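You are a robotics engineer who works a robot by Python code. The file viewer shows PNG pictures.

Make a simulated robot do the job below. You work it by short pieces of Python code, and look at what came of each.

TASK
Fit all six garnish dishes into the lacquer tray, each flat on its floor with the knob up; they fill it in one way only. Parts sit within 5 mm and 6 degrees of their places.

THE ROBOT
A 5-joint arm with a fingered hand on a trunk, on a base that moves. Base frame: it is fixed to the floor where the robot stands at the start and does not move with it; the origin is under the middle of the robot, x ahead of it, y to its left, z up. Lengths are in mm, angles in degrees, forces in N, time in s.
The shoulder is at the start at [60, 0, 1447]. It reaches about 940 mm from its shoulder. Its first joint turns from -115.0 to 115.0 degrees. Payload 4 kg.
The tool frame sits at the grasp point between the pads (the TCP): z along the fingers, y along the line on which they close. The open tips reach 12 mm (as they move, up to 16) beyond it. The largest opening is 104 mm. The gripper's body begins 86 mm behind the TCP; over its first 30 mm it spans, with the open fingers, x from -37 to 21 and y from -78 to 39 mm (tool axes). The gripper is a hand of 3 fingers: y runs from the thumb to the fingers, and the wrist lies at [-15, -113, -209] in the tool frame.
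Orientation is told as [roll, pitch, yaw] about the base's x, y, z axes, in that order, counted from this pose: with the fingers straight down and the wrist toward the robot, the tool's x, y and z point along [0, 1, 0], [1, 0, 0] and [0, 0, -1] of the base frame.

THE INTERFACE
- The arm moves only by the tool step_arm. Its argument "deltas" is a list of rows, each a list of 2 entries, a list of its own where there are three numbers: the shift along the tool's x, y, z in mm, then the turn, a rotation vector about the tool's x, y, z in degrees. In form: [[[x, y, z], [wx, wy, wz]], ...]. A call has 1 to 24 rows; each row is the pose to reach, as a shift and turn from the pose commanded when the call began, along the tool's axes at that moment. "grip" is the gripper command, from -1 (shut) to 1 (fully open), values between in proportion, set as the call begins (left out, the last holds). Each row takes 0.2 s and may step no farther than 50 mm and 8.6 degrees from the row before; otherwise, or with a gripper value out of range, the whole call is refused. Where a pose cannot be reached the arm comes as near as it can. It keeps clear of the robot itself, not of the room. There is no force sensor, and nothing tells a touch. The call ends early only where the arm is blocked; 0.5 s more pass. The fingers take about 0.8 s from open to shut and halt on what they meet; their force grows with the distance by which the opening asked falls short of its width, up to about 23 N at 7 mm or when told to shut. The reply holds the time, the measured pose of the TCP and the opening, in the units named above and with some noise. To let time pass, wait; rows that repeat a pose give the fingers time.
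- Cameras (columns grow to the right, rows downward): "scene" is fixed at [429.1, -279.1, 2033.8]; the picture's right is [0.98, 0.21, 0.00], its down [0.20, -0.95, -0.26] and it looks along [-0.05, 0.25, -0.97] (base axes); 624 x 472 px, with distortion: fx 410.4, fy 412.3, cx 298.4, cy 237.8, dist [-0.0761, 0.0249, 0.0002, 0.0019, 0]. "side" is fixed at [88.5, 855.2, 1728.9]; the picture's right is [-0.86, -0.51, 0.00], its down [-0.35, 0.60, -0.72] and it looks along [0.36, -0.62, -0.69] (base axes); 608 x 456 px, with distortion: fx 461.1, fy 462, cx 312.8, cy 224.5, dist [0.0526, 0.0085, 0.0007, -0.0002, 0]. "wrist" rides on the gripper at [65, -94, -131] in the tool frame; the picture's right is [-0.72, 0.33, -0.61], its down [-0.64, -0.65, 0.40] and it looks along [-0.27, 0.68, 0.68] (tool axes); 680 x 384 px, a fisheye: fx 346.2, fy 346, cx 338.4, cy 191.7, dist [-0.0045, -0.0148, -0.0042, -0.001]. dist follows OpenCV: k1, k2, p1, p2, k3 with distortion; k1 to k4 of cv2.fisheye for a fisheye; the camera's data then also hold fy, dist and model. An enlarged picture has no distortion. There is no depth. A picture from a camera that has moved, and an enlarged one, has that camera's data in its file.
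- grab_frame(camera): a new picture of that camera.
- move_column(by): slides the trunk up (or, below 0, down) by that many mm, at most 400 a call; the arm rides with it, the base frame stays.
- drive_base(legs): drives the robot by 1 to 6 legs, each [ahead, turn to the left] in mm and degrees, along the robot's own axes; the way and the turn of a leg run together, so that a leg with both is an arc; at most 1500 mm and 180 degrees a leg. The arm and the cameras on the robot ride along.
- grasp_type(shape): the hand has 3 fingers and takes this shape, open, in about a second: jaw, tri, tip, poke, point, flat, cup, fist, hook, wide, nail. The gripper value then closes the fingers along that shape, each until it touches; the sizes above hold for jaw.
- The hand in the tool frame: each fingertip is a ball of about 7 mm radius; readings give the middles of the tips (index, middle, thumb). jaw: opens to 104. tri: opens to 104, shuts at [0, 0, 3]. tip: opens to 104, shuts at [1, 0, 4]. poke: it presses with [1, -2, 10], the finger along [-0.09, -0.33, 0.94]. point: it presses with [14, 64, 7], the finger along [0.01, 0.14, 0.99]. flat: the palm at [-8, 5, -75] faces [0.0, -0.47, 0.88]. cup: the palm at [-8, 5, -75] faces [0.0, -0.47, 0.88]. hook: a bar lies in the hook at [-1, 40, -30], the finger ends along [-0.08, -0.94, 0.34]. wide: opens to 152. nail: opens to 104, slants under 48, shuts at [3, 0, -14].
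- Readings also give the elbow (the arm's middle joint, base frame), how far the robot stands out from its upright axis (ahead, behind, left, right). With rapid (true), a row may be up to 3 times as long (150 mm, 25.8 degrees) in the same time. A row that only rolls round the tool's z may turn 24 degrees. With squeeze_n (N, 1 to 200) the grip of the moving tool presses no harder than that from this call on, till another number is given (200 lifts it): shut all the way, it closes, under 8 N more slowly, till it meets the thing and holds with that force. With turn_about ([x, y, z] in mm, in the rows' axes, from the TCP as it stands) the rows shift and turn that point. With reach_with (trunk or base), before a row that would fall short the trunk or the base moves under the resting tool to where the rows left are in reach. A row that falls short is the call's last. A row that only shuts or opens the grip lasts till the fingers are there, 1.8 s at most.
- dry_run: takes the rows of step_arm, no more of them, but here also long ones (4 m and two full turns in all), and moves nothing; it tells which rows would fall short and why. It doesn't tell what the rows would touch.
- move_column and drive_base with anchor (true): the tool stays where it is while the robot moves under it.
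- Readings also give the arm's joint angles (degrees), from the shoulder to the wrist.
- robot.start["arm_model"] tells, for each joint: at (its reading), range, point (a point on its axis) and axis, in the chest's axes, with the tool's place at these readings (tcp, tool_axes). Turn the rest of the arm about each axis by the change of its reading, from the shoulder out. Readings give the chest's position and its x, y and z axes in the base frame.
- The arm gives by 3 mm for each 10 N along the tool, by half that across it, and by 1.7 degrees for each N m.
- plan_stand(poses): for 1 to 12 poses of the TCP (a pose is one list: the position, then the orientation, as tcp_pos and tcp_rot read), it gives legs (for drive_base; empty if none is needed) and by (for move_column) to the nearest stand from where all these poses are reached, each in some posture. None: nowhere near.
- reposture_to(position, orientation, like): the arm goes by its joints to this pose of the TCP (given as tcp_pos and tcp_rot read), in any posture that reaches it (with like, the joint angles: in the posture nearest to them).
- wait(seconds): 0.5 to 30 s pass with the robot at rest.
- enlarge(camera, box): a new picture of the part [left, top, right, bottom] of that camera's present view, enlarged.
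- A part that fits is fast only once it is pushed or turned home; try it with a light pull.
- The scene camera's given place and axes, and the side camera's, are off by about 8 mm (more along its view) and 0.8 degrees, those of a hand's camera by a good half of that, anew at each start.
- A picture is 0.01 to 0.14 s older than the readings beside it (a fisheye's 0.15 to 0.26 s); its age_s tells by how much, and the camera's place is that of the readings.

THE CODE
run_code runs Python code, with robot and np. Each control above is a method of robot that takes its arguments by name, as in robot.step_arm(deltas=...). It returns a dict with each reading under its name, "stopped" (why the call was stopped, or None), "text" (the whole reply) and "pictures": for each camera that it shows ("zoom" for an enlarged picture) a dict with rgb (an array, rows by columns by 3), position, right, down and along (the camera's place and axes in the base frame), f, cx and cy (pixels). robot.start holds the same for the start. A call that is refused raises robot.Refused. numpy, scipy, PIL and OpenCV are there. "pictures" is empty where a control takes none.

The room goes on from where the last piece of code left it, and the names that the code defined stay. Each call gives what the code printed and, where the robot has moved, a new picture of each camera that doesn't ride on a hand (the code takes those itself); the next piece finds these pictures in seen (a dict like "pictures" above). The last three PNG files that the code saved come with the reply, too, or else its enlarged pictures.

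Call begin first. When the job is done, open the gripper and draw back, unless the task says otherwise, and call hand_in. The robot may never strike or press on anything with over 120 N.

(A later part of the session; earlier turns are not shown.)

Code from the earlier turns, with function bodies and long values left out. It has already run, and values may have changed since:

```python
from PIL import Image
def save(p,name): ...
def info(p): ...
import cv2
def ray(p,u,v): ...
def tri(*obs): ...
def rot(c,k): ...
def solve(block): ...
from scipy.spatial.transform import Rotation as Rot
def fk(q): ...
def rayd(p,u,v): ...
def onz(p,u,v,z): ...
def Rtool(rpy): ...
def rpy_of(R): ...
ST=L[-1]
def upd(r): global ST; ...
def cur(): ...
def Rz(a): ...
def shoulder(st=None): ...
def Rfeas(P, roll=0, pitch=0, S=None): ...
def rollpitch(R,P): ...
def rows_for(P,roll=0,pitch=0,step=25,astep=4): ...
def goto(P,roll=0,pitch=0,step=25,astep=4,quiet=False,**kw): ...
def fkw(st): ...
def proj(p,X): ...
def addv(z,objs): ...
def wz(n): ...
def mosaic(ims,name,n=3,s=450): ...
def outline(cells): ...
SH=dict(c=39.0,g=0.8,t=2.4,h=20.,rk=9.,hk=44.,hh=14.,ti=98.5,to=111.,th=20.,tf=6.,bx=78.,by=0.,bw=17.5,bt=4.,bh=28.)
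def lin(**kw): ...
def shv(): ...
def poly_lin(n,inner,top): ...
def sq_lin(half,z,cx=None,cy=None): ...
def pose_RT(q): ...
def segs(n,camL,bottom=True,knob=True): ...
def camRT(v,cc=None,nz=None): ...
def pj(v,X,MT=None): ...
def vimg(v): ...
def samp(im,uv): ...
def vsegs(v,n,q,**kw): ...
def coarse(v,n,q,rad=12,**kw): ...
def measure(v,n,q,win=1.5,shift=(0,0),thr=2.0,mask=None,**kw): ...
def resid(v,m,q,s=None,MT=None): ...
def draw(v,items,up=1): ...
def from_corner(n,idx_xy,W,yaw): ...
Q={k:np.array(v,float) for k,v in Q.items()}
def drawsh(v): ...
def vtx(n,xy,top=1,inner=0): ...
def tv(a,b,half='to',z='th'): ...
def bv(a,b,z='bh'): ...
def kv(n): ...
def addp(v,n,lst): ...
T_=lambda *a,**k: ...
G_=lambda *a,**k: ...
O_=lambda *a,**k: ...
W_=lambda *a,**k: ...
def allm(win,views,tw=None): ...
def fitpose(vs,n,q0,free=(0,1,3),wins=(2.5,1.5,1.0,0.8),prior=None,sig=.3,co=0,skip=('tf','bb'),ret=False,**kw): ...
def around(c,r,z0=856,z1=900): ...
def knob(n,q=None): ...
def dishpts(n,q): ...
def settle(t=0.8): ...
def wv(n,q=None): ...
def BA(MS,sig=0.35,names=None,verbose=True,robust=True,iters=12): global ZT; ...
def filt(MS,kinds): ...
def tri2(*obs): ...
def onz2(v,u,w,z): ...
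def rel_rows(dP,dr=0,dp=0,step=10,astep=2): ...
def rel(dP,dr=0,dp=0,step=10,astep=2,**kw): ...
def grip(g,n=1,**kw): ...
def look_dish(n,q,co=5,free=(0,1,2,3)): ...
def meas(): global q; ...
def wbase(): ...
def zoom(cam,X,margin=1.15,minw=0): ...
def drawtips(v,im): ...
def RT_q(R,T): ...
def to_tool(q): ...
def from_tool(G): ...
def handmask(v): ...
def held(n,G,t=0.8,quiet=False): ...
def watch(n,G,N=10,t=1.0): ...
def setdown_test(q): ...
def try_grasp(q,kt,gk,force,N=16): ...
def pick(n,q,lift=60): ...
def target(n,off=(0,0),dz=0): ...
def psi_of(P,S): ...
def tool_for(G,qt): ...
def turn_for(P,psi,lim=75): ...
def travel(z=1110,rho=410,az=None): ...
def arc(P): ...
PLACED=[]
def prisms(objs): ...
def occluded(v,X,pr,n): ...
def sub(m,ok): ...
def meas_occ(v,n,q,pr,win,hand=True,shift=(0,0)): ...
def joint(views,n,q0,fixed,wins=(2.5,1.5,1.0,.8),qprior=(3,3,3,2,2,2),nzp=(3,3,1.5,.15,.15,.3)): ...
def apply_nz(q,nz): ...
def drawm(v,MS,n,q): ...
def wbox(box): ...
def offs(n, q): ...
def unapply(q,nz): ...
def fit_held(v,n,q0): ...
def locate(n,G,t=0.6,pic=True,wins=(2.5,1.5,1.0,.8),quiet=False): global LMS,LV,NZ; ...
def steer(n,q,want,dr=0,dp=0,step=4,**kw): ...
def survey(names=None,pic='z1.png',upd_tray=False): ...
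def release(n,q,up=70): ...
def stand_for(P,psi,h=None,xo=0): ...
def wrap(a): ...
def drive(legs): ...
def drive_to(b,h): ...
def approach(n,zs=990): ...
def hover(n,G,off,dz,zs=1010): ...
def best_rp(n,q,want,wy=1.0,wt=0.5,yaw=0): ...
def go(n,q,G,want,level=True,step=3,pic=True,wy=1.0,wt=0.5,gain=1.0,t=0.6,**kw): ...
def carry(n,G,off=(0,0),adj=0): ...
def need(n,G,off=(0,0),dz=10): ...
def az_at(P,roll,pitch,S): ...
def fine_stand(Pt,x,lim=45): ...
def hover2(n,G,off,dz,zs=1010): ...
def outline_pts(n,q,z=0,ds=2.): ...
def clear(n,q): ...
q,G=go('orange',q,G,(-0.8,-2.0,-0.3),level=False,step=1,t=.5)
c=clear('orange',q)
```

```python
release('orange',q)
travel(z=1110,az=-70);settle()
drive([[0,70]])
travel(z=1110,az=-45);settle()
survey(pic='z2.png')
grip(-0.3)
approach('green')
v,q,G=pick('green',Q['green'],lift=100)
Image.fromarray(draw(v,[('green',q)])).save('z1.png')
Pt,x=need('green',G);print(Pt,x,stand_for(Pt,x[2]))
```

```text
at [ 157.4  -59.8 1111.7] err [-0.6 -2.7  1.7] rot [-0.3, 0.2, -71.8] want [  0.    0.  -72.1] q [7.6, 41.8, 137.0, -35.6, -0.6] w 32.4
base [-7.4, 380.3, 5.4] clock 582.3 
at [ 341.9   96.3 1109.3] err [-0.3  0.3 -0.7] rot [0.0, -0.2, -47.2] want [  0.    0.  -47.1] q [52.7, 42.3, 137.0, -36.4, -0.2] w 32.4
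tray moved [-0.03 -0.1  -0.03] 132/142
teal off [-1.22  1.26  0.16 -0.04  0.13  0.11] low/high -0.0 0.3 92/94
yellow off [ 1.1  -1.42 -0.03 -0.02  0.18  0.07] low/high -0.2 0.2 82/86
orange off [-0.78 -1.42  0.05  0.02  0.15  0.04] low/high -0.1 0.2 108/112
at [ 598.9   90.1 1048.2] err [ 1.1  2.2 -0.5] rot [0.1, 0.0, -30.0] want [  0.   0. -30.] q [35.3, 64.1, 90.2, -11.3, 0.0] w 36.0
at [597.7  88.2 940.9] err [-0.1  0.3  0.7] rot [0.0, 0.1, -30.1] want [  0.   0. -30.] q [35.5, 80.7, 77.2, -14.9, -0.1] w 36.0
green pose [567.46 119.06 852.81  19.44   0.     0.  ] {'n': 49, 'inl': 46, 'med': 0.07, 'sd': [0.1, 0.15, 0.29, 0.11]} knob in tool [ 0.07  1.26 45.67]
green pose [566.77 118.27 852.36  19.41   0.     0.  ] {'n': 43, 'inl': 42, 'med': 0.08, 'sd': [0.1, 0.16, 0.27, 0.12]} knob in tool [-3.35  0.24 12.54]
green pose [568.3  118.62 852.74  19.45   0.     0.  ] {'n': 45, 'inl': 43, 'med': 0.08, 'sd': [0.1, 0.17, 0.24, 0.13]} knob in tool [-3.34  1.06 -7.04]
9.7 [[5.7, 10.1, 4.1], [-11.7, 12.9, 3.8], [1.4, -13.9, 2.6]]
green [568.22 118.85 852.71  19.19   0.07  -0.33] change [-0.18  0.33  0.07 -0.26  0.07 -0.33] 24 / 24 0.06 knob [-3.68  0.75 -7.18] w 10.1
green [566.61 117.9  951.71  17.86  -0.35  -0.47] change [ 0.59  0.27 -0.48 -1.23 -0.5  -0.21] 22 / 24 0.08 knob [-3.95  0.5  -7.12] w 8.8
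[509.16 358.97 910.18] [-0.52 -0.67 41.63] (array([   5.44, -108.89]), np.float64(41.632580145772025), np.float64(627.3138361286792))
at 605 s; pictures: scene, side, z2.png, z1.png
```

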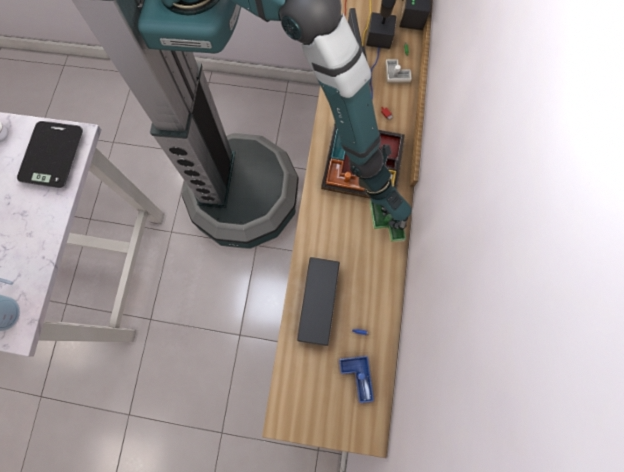

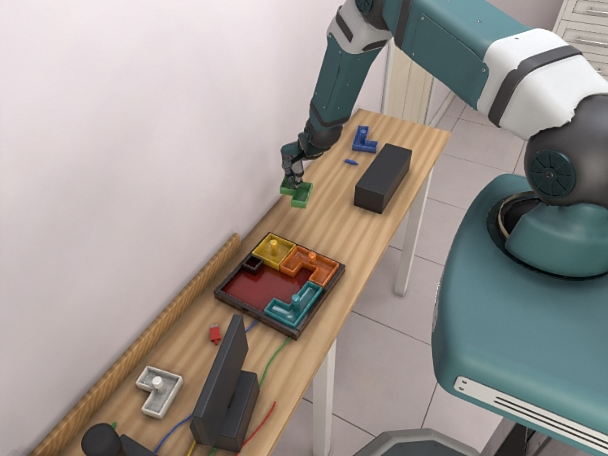

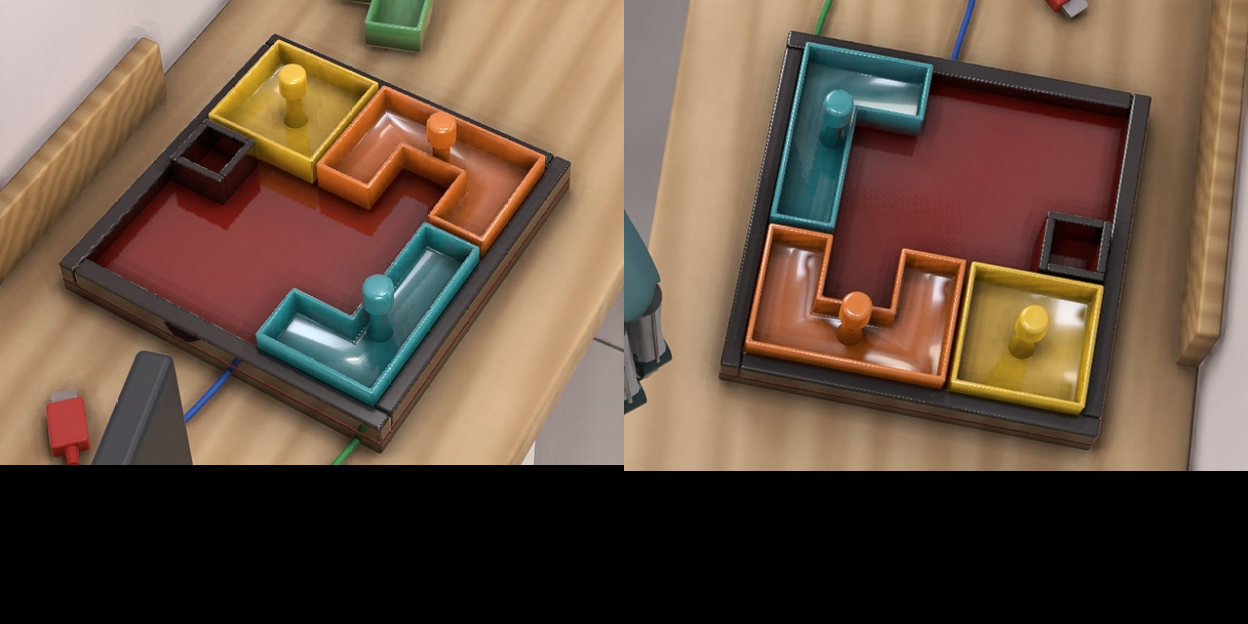

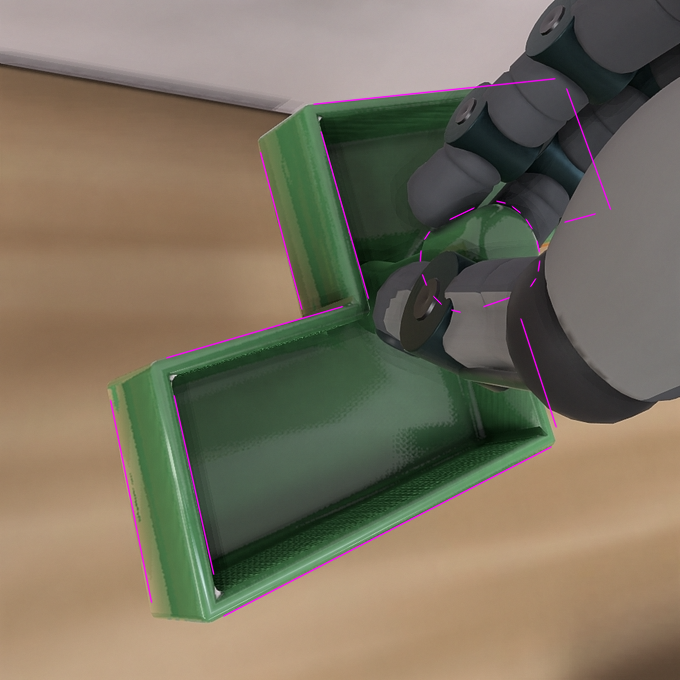

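```python
def carry(n,G,off=(0,0)):
    Pt,x=need(n,G,off);b,h,rho=stand_for(Pt,x[2]);print('stand',x,b,h,rho)
    travel(z=1110,az=ST['robot x, y, heading'][2]-40)
    drive_to(b,h)
    v,q,G=held(n,G,0.5)
    Pt,x=need(n,G,off);e=az_at(Pt,x[0],x[1],shoulder())-x[2];print('need',x,'err',e)
    if abs(e)>1.2:
        tn,d=fine_stand(Pt,x,45);drive([[0,tn]]+([[d,0]] if abs(d)>3 else []));v,q,G=held(n,G,0.5)
    return G
G=carry('green',G)
NZ=np.zeros(6)
hover2('green',G,(10,-10),45)
q,G=locate('green',G,wins=(4,3,2,1.2,.8));clear('green',q)
```

```text
stand [-0.52 -0.67 41.63] [   5.44 -108.89] 41.632580145772025 627.3138361286792
at [ 391.   153.6 1108.6] err [ 1.6  1.2 -1.4] rot [-0.1, -0.2, -36.9] want [  0.    0.  -36.8] q [42.3, 42.3, 136.9, -36.5, -0.2] w 8.4
base [-5.6, 384.2, 91.2] clock 611.9 
base [5.1, -113.0, 91.0] clock 614.9 
base [4.1, -108.2, 41.8] clock 617.7 
green [ 419.3   -49.72 1072.45   47.63    0.32   -0.6 ] change [-0.02 -0.22 -0.12  0.07  0.82  0.  ] 23 / 24 0.05 knob [-4.52  0.95 -6.43] w 7.8
need [-1.43 -0.06 40.83] err 0.782763906354873
need [-1.43 -0.06 40.83] az error -0.5052298867991709
at [ 520.   347.2 1028.1] err [ 1.5 -1.9 -0.6] rot [0.0, -0.4, 40.3] want [ 0.   0.  40.2] q [1.8, 67.5, 87.0, -11.9, 0.0] w 8.1
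at [517.2 350.8 946. ] err [-1.3  1.7  0.2] rot [-0.9, 0.1, 41.9] want [-1.1  0.1 41.9] q [1.4, 80.4, 76.2, -13.5, -1.6] w 8.2
green off [ 9.51 -8.16 45.24 -2.41 -1.09  0.55] low/high 43.9 46.5 knob [-4.27  1.28 -6.51] tcpz 946.0 nz [ 1.26  0.7  -0.03] | vs wrist 0.6
      wr/tr 10/14 wr/te 10/10 wr/ye 12/12 wr/or 1/1 wr/gr 24/24 wr/tr 12/14 wr/te 18/19 wr/gr 11/11 si/gr 45/46 sc/gr 28/28
      clear {'teal': 8.0}
at 624 s; pictures: scene, side, z1.png
```

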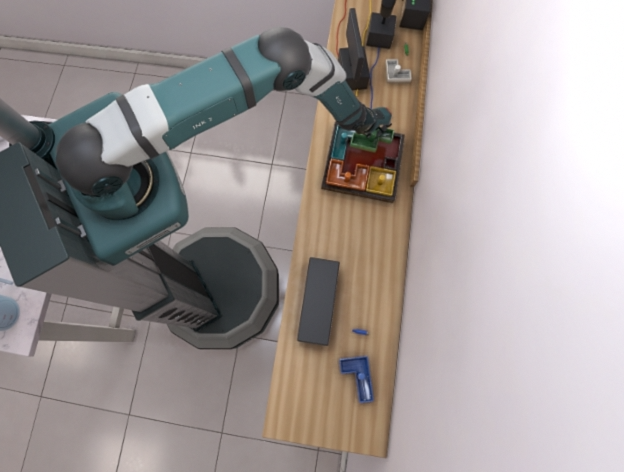

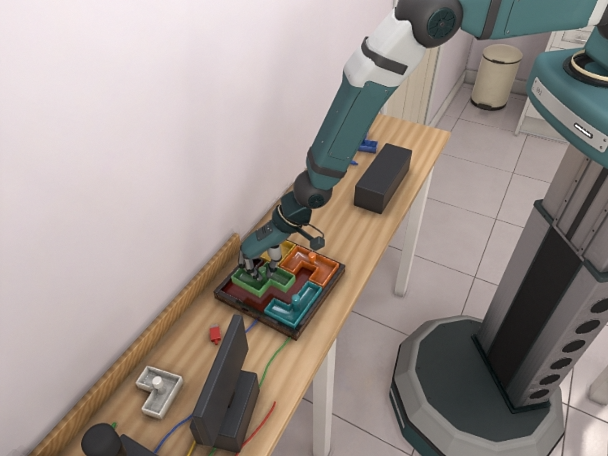

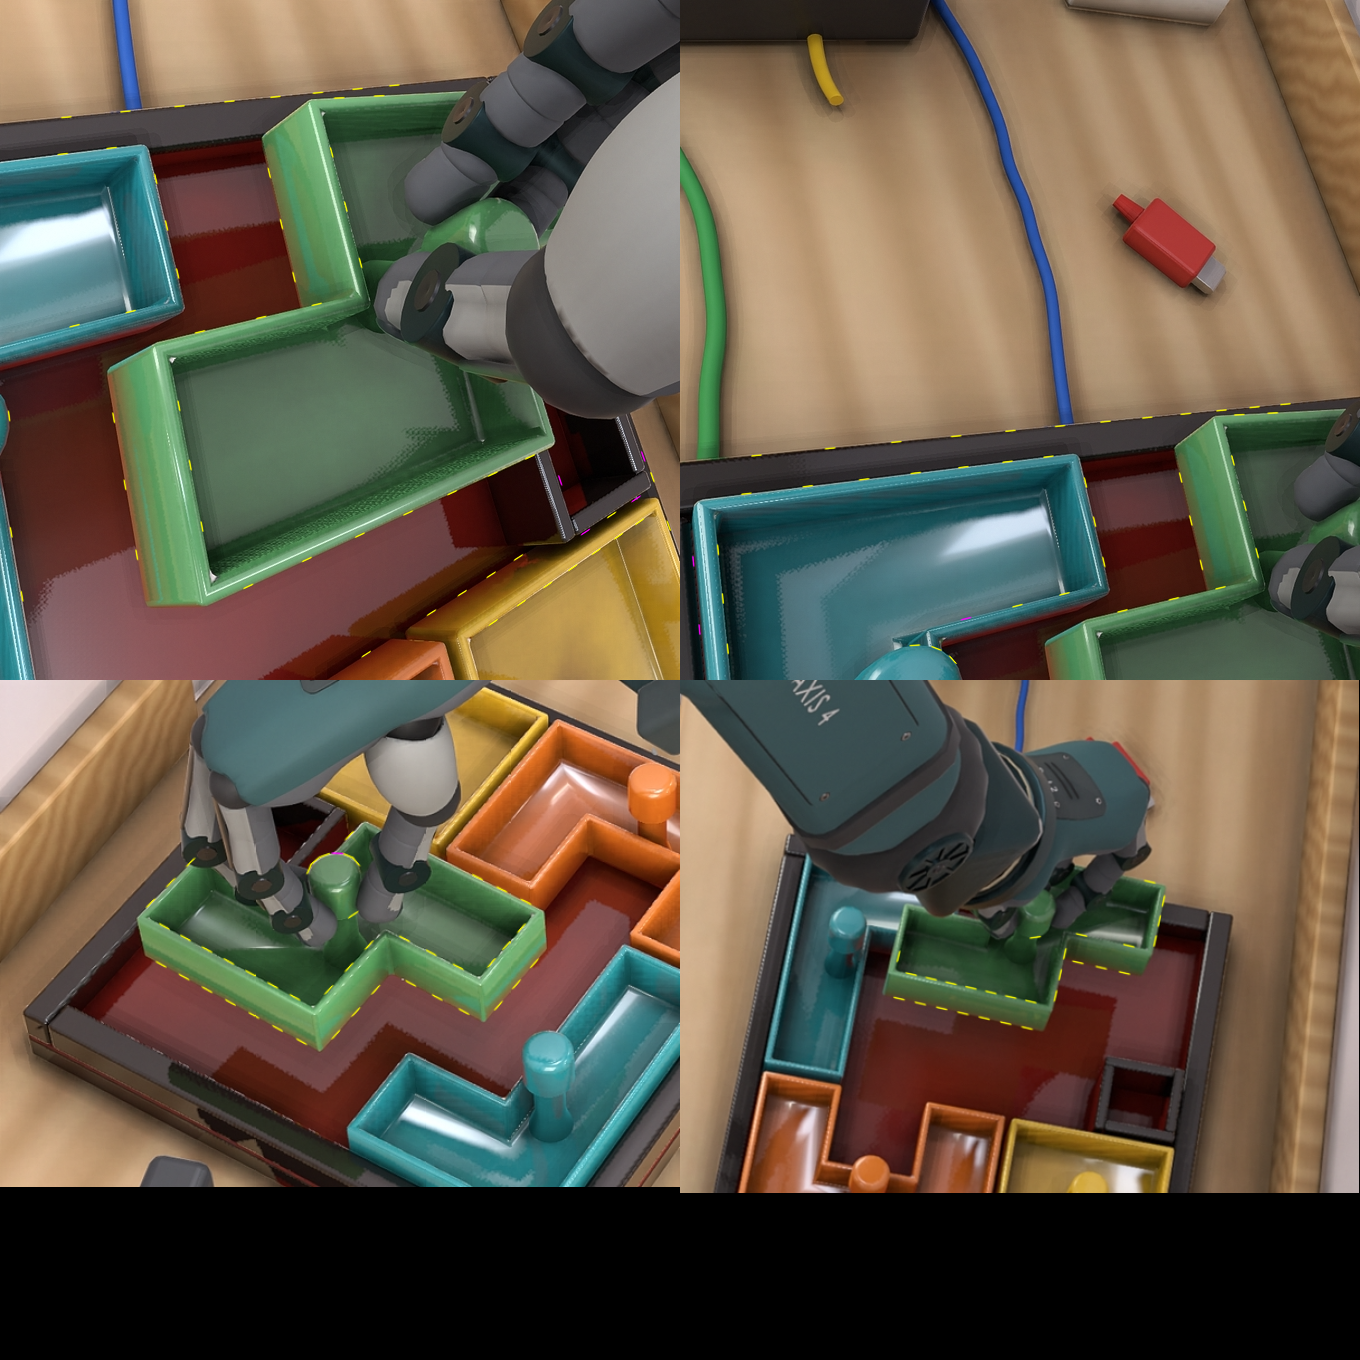

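```python
q,G=go('green',q,G,(7,-6,24),step=6,t=.5,pic=False);c=clear('green',q)
q,G=go('green',q,G,(6,-5,4),step=4,t=.5,pic=False);c=clear('green',q)
q,G=go('green',q,G,(0,0,1.8),step=2,t=.5,pic=False);c=clear('green',q)
q,G=go('green',q,G,(-1.8,1.9,-0.3),level=False,step=1,t=.5);c=clear('green',q)
```

```text
roll,pitch [-2.13  1.08] left (tx,ty,yaw) [-1.34 -1.14 -0.32]
green off [ 6.82 -6.39 24.52 -0.46 -1.27 -0.93] low/high 23.3 25.7 knob [-4.29  1.27 -6.48] tcpz 925.8 nz [ 1.78  1.89 -0.63] | vs wrist 0.1
      clear {'wall': 7.6}
   roll,pitch [-0.03  0.12] left (tx,ty,yaw) [-1.2  -1.03 -0.29]
green off [ 5.62 -5.39  3.84 -0.06 -1.26 -0.9 ] low/high 2.7 5.0 knob [-4.33  1.28 -6.51] tcpz 904.6 nz [ 1.44  0.97 -0.16] | vs wrist 0.1
      clear {'wall': 6.7, 'teal': 7.7}
   roll,pitch [0.97 0.16] left (tx,ty,yaw) [-0.71 -0.63 -0.17]
green off [ 0.46 -0.04  1.45 -0.06 -0.73 -0.7 ] low/high 0.7 2.2 knob [-4.37  1.29 -6.44] tcpz 902.9 nz [ 1.21 -0.38 -0.75] | vs wrist 0.3
      clear {'wall': 1.3, 'teal': 2.3}
green off [-0.85  1.31  0.58  0.04 -0.55 -0.44] low/high 0.1 1.1 knob [-4.74  1.16 -6.49] tcpz 901.3 nz [ 0.62  0.41 -0.06] | vs wrist 1.5
      clear {'wall': -0.0, 'teal': 1.0}
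at 631 s; pictures: scene, side, z1.png
```

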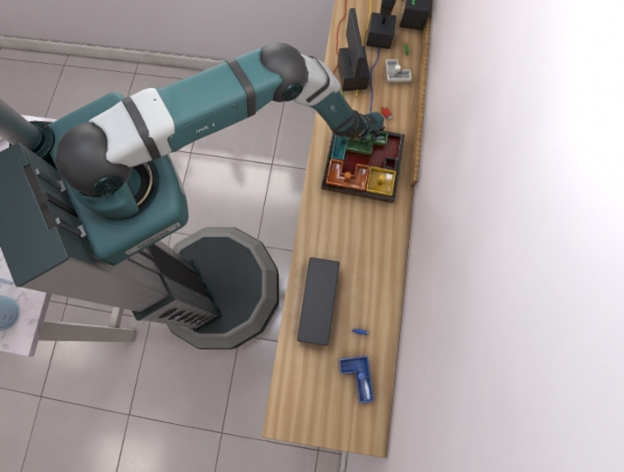

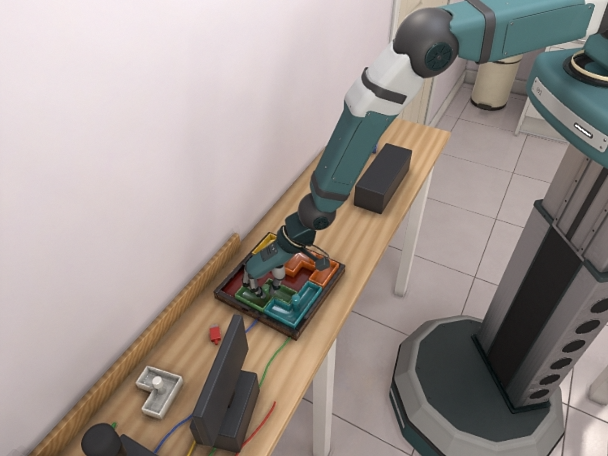

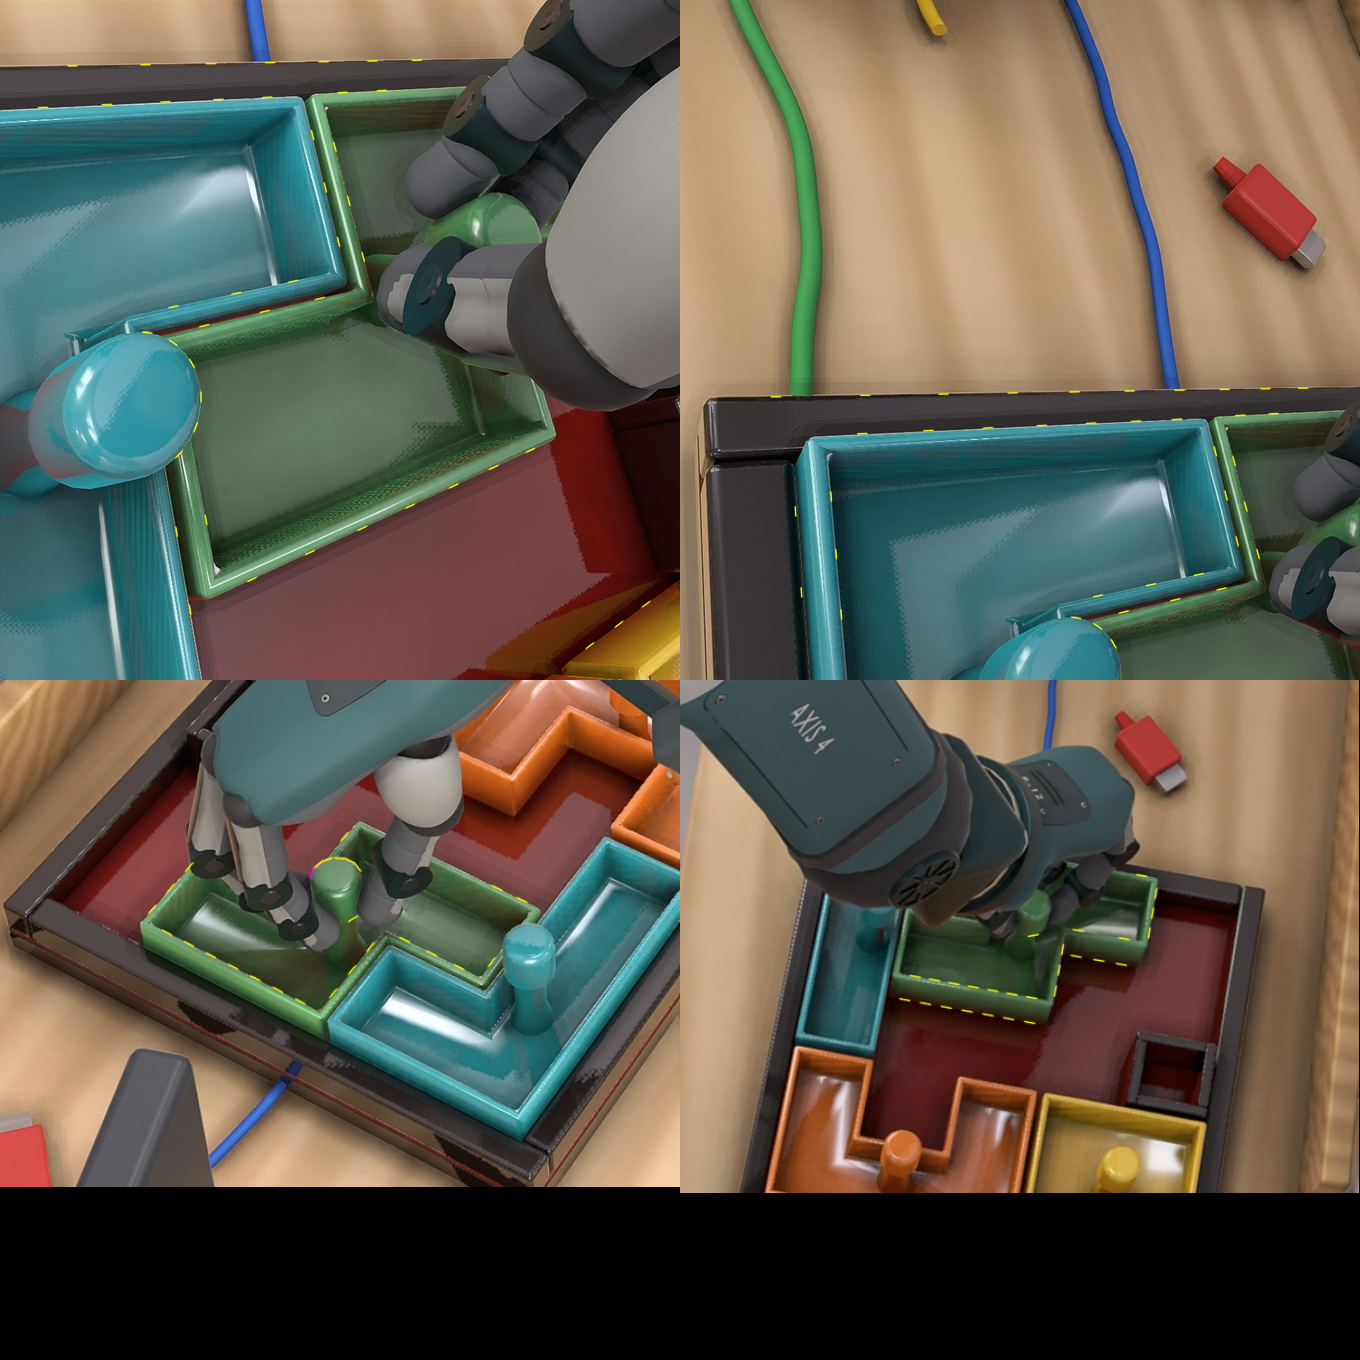

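```python
rel([-0.9,0,-0.5],step=1);q,G=locate('green',G,t=.5,pic=False,quiet=True);clear('green',q)
release('green',q)
travel(z=1080,az=-10);settle()
survey(pic='z2.png')
grip(-0.3)
approach('blue')
v,q,G=pick('blue',Q['blue'],lift=100)
Image.fromarray(draw(v,[('blue',q)])).save('z1.png')
Pt,x=need('blue',G);print(Pt,x,stand_for(Pt,x[2]))
```

```text
green off [-1.72  1.34  0.4   0.03 -0.32 -0.26] low/high 0.1 0.7 knob [-4.85  1.2  -6.49] tcpz 900.7 nz [0.57 0.92 0.37] | vs wrist 1.1
      clear {'wall': -0.1, 'teal': 0.5}
at [ 452.3 -140.9 1082.4] err [-0.3 -1.5  2.4] rot [-0.3, 0.3, -12.0] want [  0.    0.  -12.1] q [54.2, 47.4, 135.1, -39.3, -0.3] w 29.9
tray moved [-0.02 -0.09 -0.03] 137/142
teal off [-1.31  1.27  0.17 -0.05  0.14  0.22] low/high -0.0 0.4 82/91
yellow off [ 1.09 -1.41 -0.03 -0.    0.17  0.04] low/high -0.2 0.1 82/86
orange off [-0.75 -1.43  0.01  0.05  0.15 -0.  ] low/high -0.1 0.1 108/112
green off [-1.89  1.52  0.03  0.06  0.2   0.15] low/high -0.2 0.2 91/93
at [ 601.9 -333.1 1023.5] err [-2.6 -0.5 -0.2] rot [0.2, -0.1, -27.1] want [  0.    0.  -26.8] q [68.9, 66.8, 90.5, -14.5, 0.3] w 33.6
at [ 605.  -332.2  940.9] err [0.5 0.4 0.7] rot [-0.1, -0.4, -26.5] want [  0.    0.  -26.8] q [68.8, 80.0, 79.4, -16.7, -0.2] w 33.6
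blue pose [ 603.82 -299.64  852.48   17.28    0.      0.  ] {'n': 49, 'inl': 47, 'med': 0.04, 'sd': [0.12, 0.12, 0.3, 0.1]} knob in tool [ 1.78 -0.49 45.7 ]
blue pose [ 604.41 -300.74  852.23   17.4     0.      0.  ] {'n': 47, 'inl': 46, 'med': 0.05, 'sd': [0.13, 0.14, 0.27, 0.12]} knob in tool [-2.21  1.01 11.96]
blue pose [ 604.07 -301.    853.4    17.36    0.      0.  ] {'n': 45, 'inl': 42, 'med': 0.06, 'sd': [0.12, 0.14, 0.25, 0.12]} knob in tool [-2.98  0.58 -7.72]
8.3 [[6.0, 8.1, 3.2], [-11.3, 12.8, 4.7], [0.4, -14.3, 2.8]]
blue [ 604.89 -300.7   853.19   17.24   -0.19   -0.74] change [ 0.49 -1.16  0.05 -0.12 -0.27 -0.67] 23 / 23 0.02 knob [-2.44  1.3  -8.1 ] w 9.6
blue [ 605.76 -298.99  954.28   16.58    0.54   -1.97] change [ 0.62  0.29 -0.14 -0.66  0.66 -1.3 ] 19 / 20 0.03 knob [-3.09  1.05 -7.42] w 7.7
[498.9  289.83 909.82] [-2.77 -0.74 44.5 ] (array([  10.56, -211.12]), np.float64(44.497367489651346), np.float64(639.4292321384637))
at 660 s; pictures: scene, side, z2.png, z1.png
```

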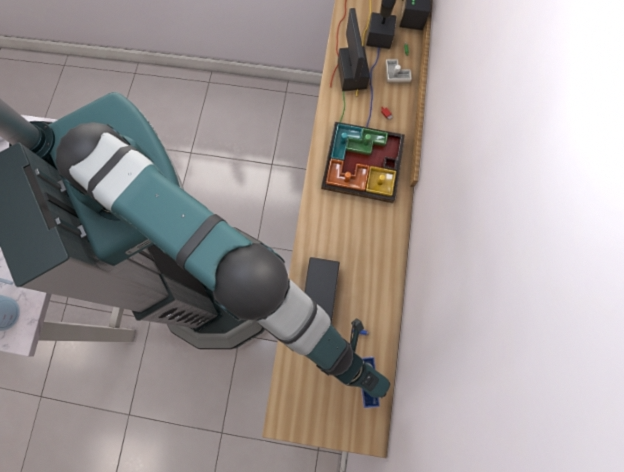

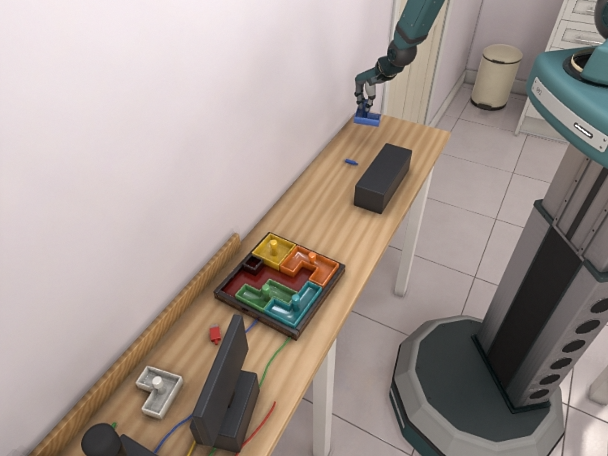

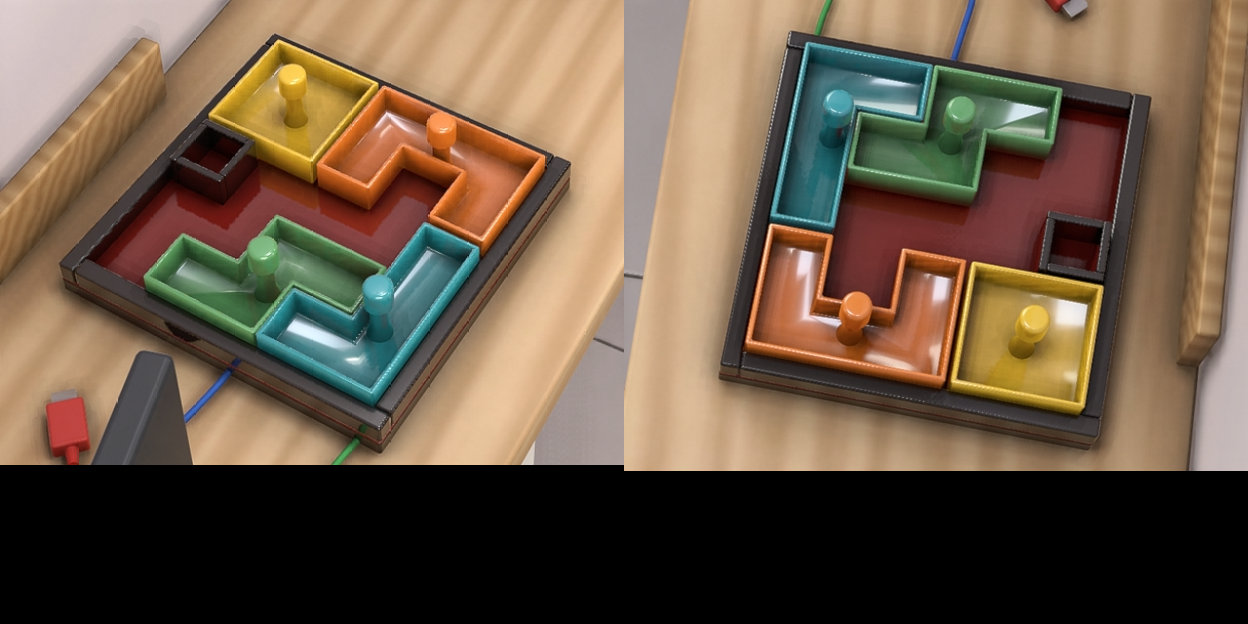

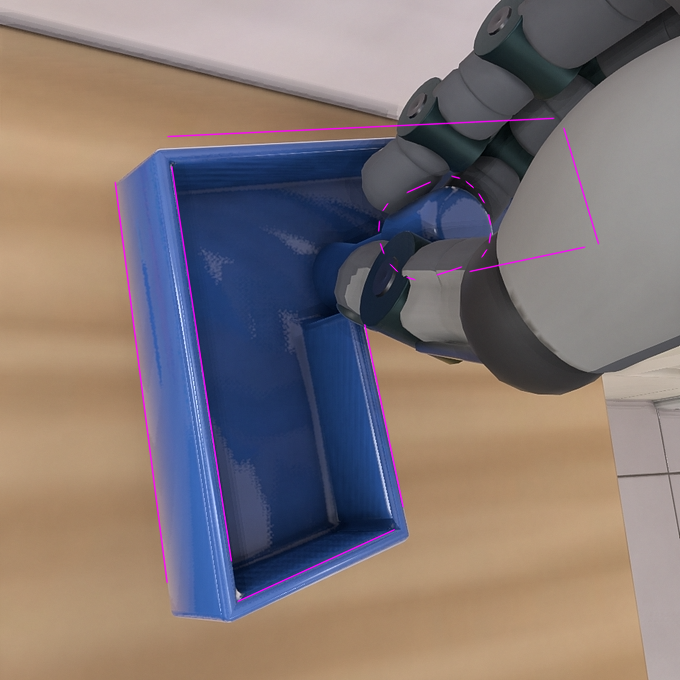

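```python
def fit_held(v,n,q0):
    best=None;k0=knob(n,q0);R,T=pose_RT(q0);piv=k0-R@[0,0,10]
    starts=[(0,0,0)]+[tuple(a*np.eye(3)[i]) for i in range(3) for a in(-2.5,2.5)]
    for si,rv in enumerate(starts):
        Rn=Rot.from_rotvec(np.radians(rv)).as_matrix();q=RT_q(Rn@R,piv+Rn@(T-piv))
        q,inf=fitpose([v],n,q,free=range(6),wins=(2.5,1.5,1,.8),mask=handmask(v),prior=[1.5,1.5,1,2,2,2])
        sc=inf['inl']-0.4*np.linalg.norm(knob(n,q)-k0)**2/2-.01*si
        if best is None or sc>best[2]: best=(q,inf,sc)
    return best[:2]
v,q,G=held('blue',G,0);Image.fromarray(draw(v,[('blue',q)])).save('z2.png')
G=carry('blue',G)
NZ=np.zeros(6)
hover2('blue',G,(0,0),52)
q,G=locate('blue',G,wins=(4,3,2,1.2,.8));clear('blue',q);print(best_rp('blue',q,(-.7,0,22)))
```

```text
blue [ 603.38 -300.05  953.16   16.34    0.81   -1.25] change [-2.38 -1.07 -1.12 -0.24  0.27  0.71] 23 / 23 0.03 knob [-4.95 -0.21 -6.28] w 7.7
stand [-2.24 -0.05 45.18] [  10.98 -219.65] 45.17548614711126 646.5889535432124
at [ 459.5  -57.4 1108.4] err [ 0.9 -2.1 -1.6] rot [0.0, 0.1, -0.2] want [ 0.   0.  -0.3] q [42.2, 42.2, 137.0, -36.0, 0.0] w 7.3
base [7.2, -113.5, 93.8] clock 667.3 
base [13.0, -217.3, 93.9] clock 669.1 
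base [10.4, -217.6, 45.1] clock 671.6 
blue [ 448.17 -116.16 1073.77   45.27    2.28   -0.58] change [-0.11  0.04  0.78 -0.16  1.14  0.31] 23 / 23 0.03 knob [-5.4   0.34 -6.49] w 8.7
need [-3.21  0.96 44.57] err 0.6534485005299331
need [-3.21  0.96 44.57] az error 0.6534485005299331
at [ 496.9  295.3 1029.5] err [-0.9  3.3  0.8] rot [0.0, 0.1, 45.1] want [ 0.  0. 45.] q [-0.2, 68.9, 82.9, -8.7, 0.1] w 5.0
at [498.  290.3 952.6] err [ 0.2 -1.7 -0. ] rot [-1.5, -1.3, 47.1] want [-1.6 -0.9 47.3] q [-0.1, 80.6, 74.1, -12.9, -2.5] w 5.0
blue off [ 1.2   0.86 51.63 -1.51  2.31  1.43] low/high 49.4 54.0 knob [-6.32 -0.11 -5.67] tcpz 952.6 nz [1.57 1.78 0.46] | vs wrist 2.4
      wr/tr 4/4 wr/te 11/12 wr/ye 27/28 wr/or 16/16 wr/gr 20/21 wr/bl 22/23 wr/tr 22/22 wr/te 38/40 wr/gr 37/37 wr/bl 10/10 si/bl 45/47 sc/bl 24/25
      clear {'block': -0.8, 'teal': 3.4, 'yellow': 1.7, 'orange': -0.4, 'green': 0.4}
(array([-2.01, -0.62]), array([0.99, 1.01, 0.25]))
at 678 s; pictures: scene, side, z2.png, z1.png
```

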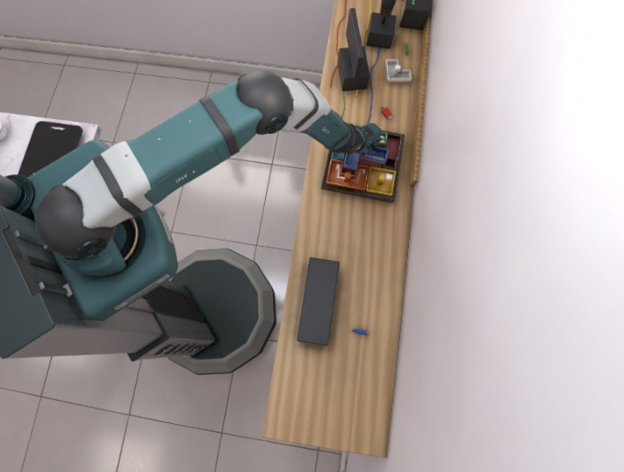

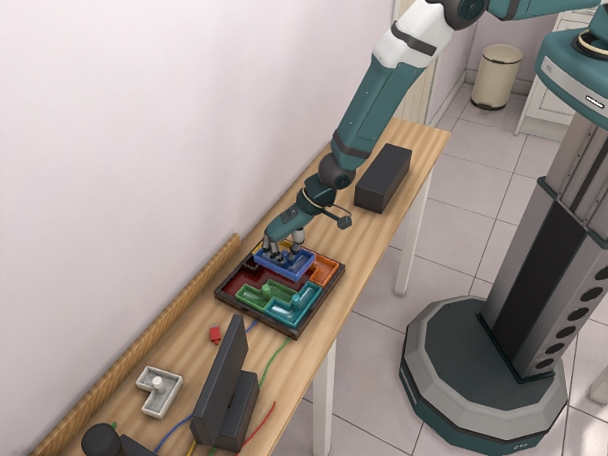

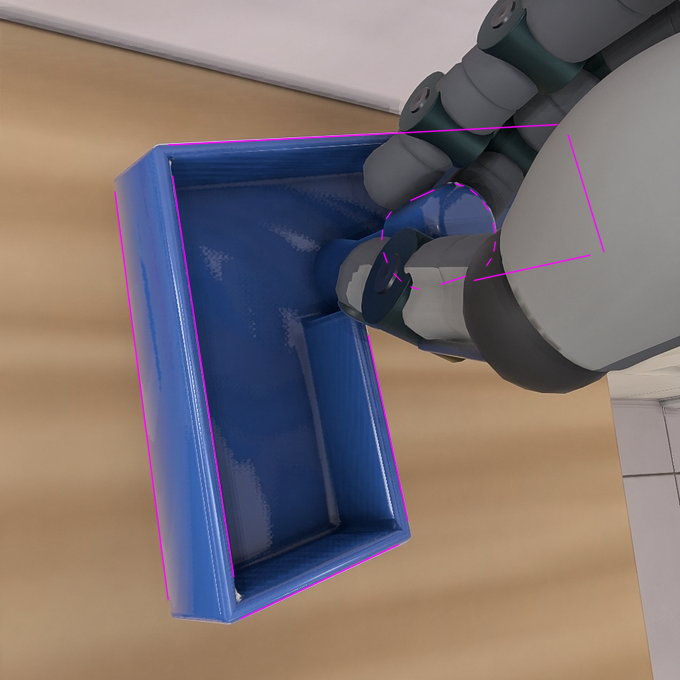

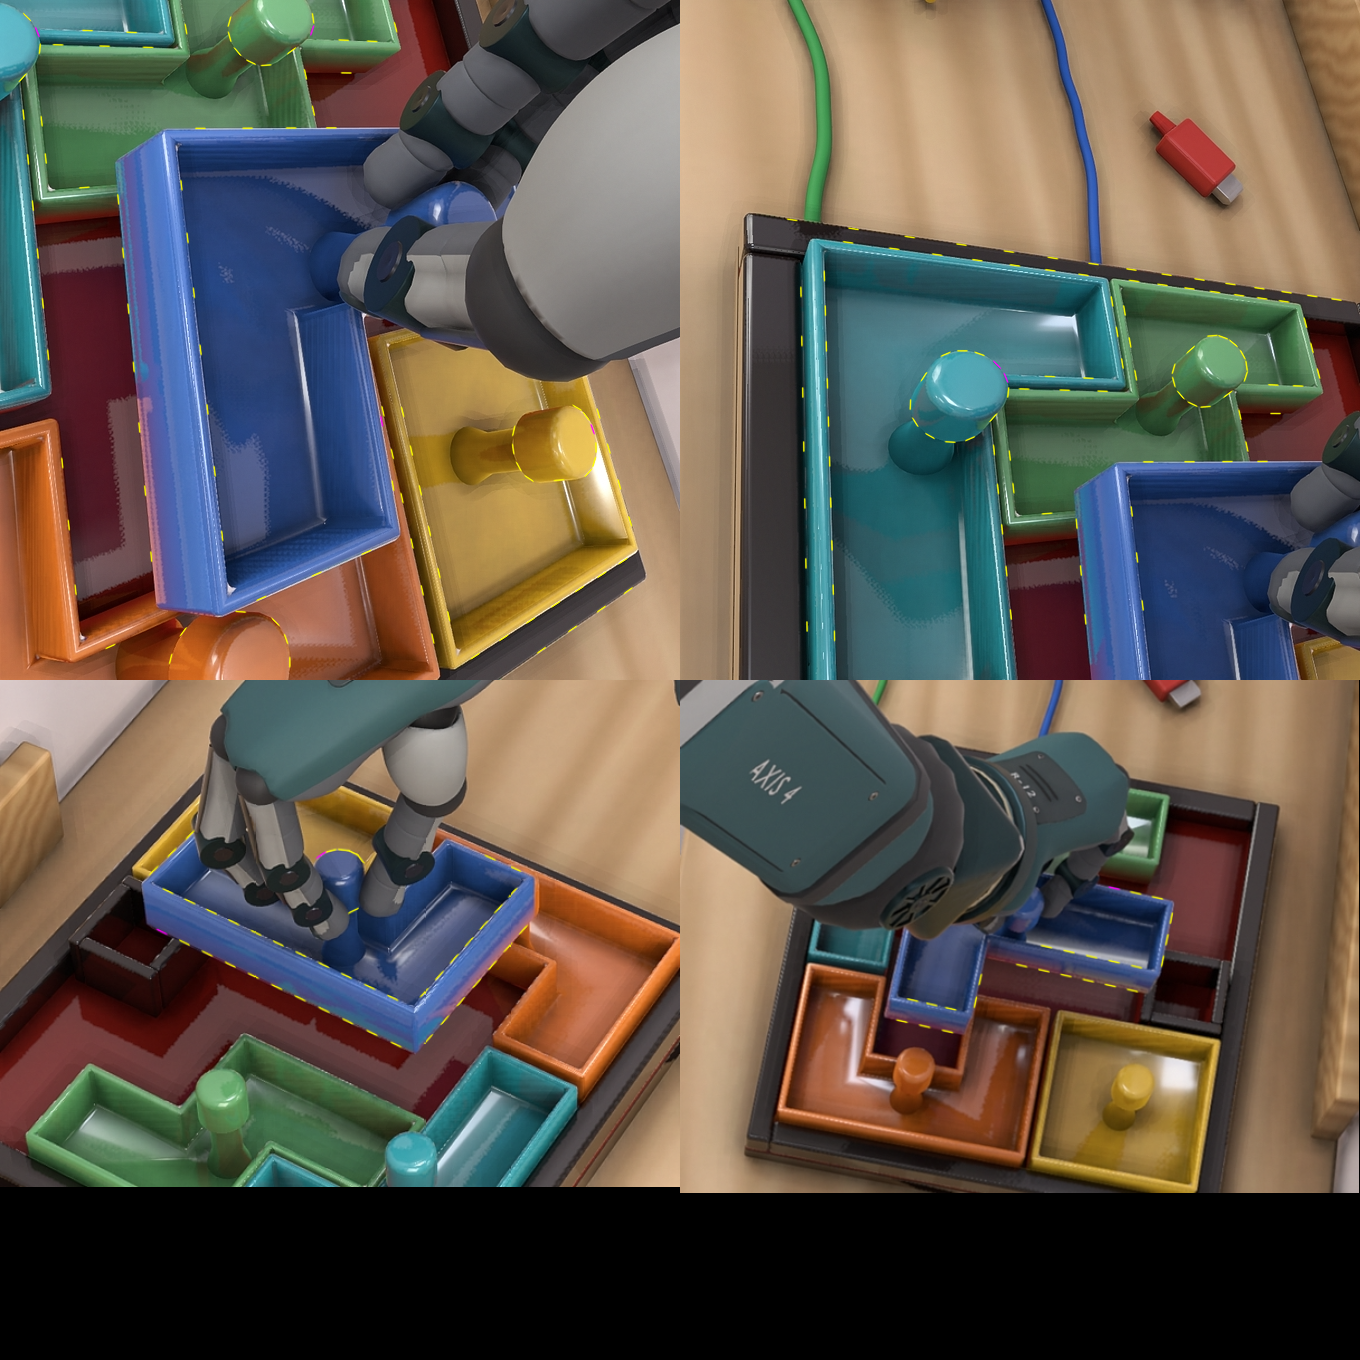

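```python
def line_up(n,q,G,want,need_=0.6,tries=5):
    for i in range(tries):
        q,G=go(n,q,G,want,step=7 if i==0 else 3,t=.5,pic=False);c=clear(n,q)
        if min(c.values())>=need_: return q,G,True
    return q,G,False
q,G,ok=line_up('blue',q,G,(-0.7,0.1,24.5))
if ok:
    o=offs('blue',q)[0]
    q,G=go('blue',q,G,(o[0],o[1],17),level=False,step=4,t=.5);c=clear('blue',q)
else: q,G=locate('blue',G,t=0)
```

```text
roll,pitch [-2.   -0.62] left (tx,ty,yaw) [0.99 1.01 0.25]
blue off [-1.07  0.86 24.18  0.54  1.78  1.05] low/high 22.5 25.9 knob [-6.49 -0.31 -5.83] tcpz 925.1 nz [1.39 1.12 0.23] | vs wrist 0.3
      clear {'block': 2.0, 'teal': 1.1, 'yellow': 3.8, 'orange': 1.0, 'green': 1.5}
blue off [-0.34  0.19 17.48 -1.04  2.    0.22] low/high 15.7 18.6 knob [-6.34 -0.55 -6.04] tcpz 920.0 nz [ 1.16  1.85 -1.56] | vs wrist 0.5
      clear {'block': 0.9, 'teal': 1.9, 'yellow': 1.6, 'orange': 0.6, 'green': 1.5}
at 681 s; pictures: scene, side, z1.png
```

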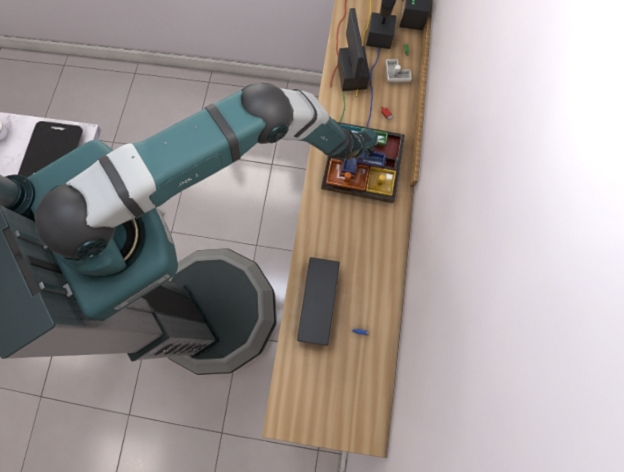

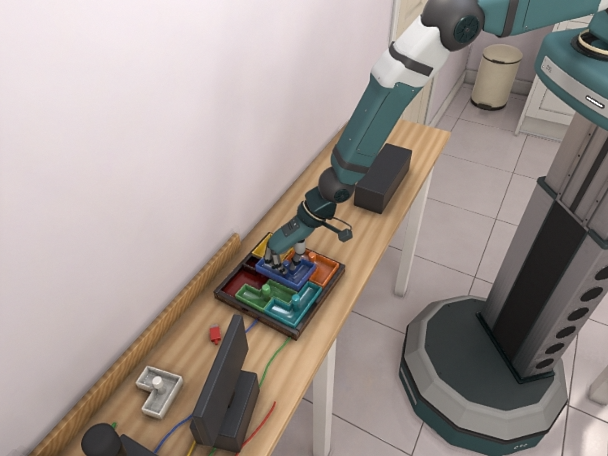

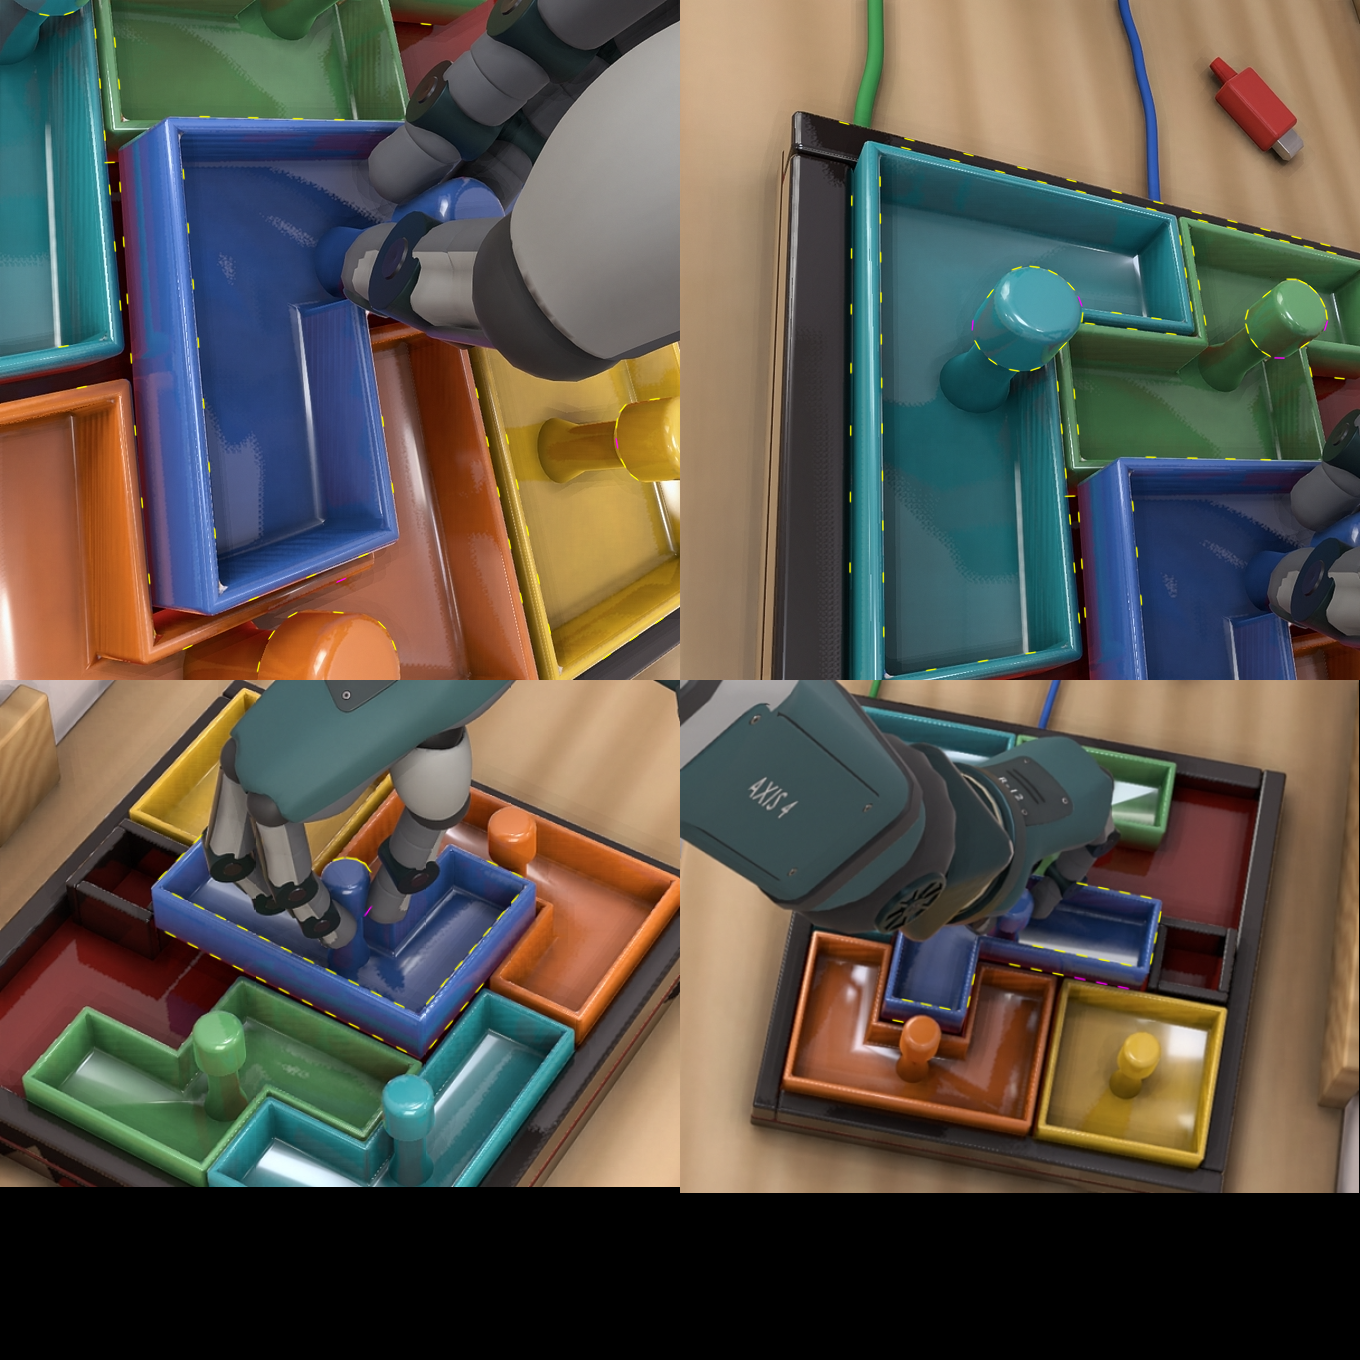

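```python
q,G=go('blue',q,G,(-0.7,0,8),step=3,t=.5,pic=False,wt=.8);c=clear('blue',q)
q,G=go('blue',q,G,(-0.7,-1.2,1.2),step=2.5,t=.5,pic=False,wt=.8);c=clear('blue',q)
q,G=go('blue',q,G,(-0.7,-2.2,-0.3),level=False,step=1,t=.5);c=clear('blue',q)
```

```text
roll,pitch [-1.54 -1.26] left (tx,ty,yaw) [0.45 0.46 0.28]
blue off [-0.76 -0.19  8.68  0.47  0.47  0.42] low/high 8.1 9.3 knob [-6.34 -0.52 -5.98] tcpz 909.1 nz [0.55 1.71 0.51] | vs wrist 0.9
      clear {'block': 1.7, 'teal': 1.4, 'yellow': 2.7, 'orange': 0.7, 'green': 2.6}
   roll,pitch [ 0.12 -0.04] left (tx,ty,yaw) [0.49 0.5  0.31]
blue off [-1.06 -1.38  0.82  1.49  0.68  0.76] low/high -0.2 1.8 knob [-6.72 -0.49 -5.98] tcpz 902.8 nz [ 1.    0.39 -1.08] | vs wrist 0.8
      clear {'block': 1.8, 'teal': 0.7, 'yellow': 2.1, 'orange': -0.0, 'green': 3.2}
blue off [ 0.24 -2.24  0.1   0.45  0.26  0.12] low/high -0.1 0.3 knob [-6.5  -0.58 -6.21] tcpz 901.2 nz [ 1.05  0.55 -0.41] | vs wrist 0.6
      clear {'block': 0.7, 'teal': 2.4, 'yellow': 0.6, 'orange': -0.3, 'green': 4.6}
at 686 s; pictures: scene, side, z1.png
```

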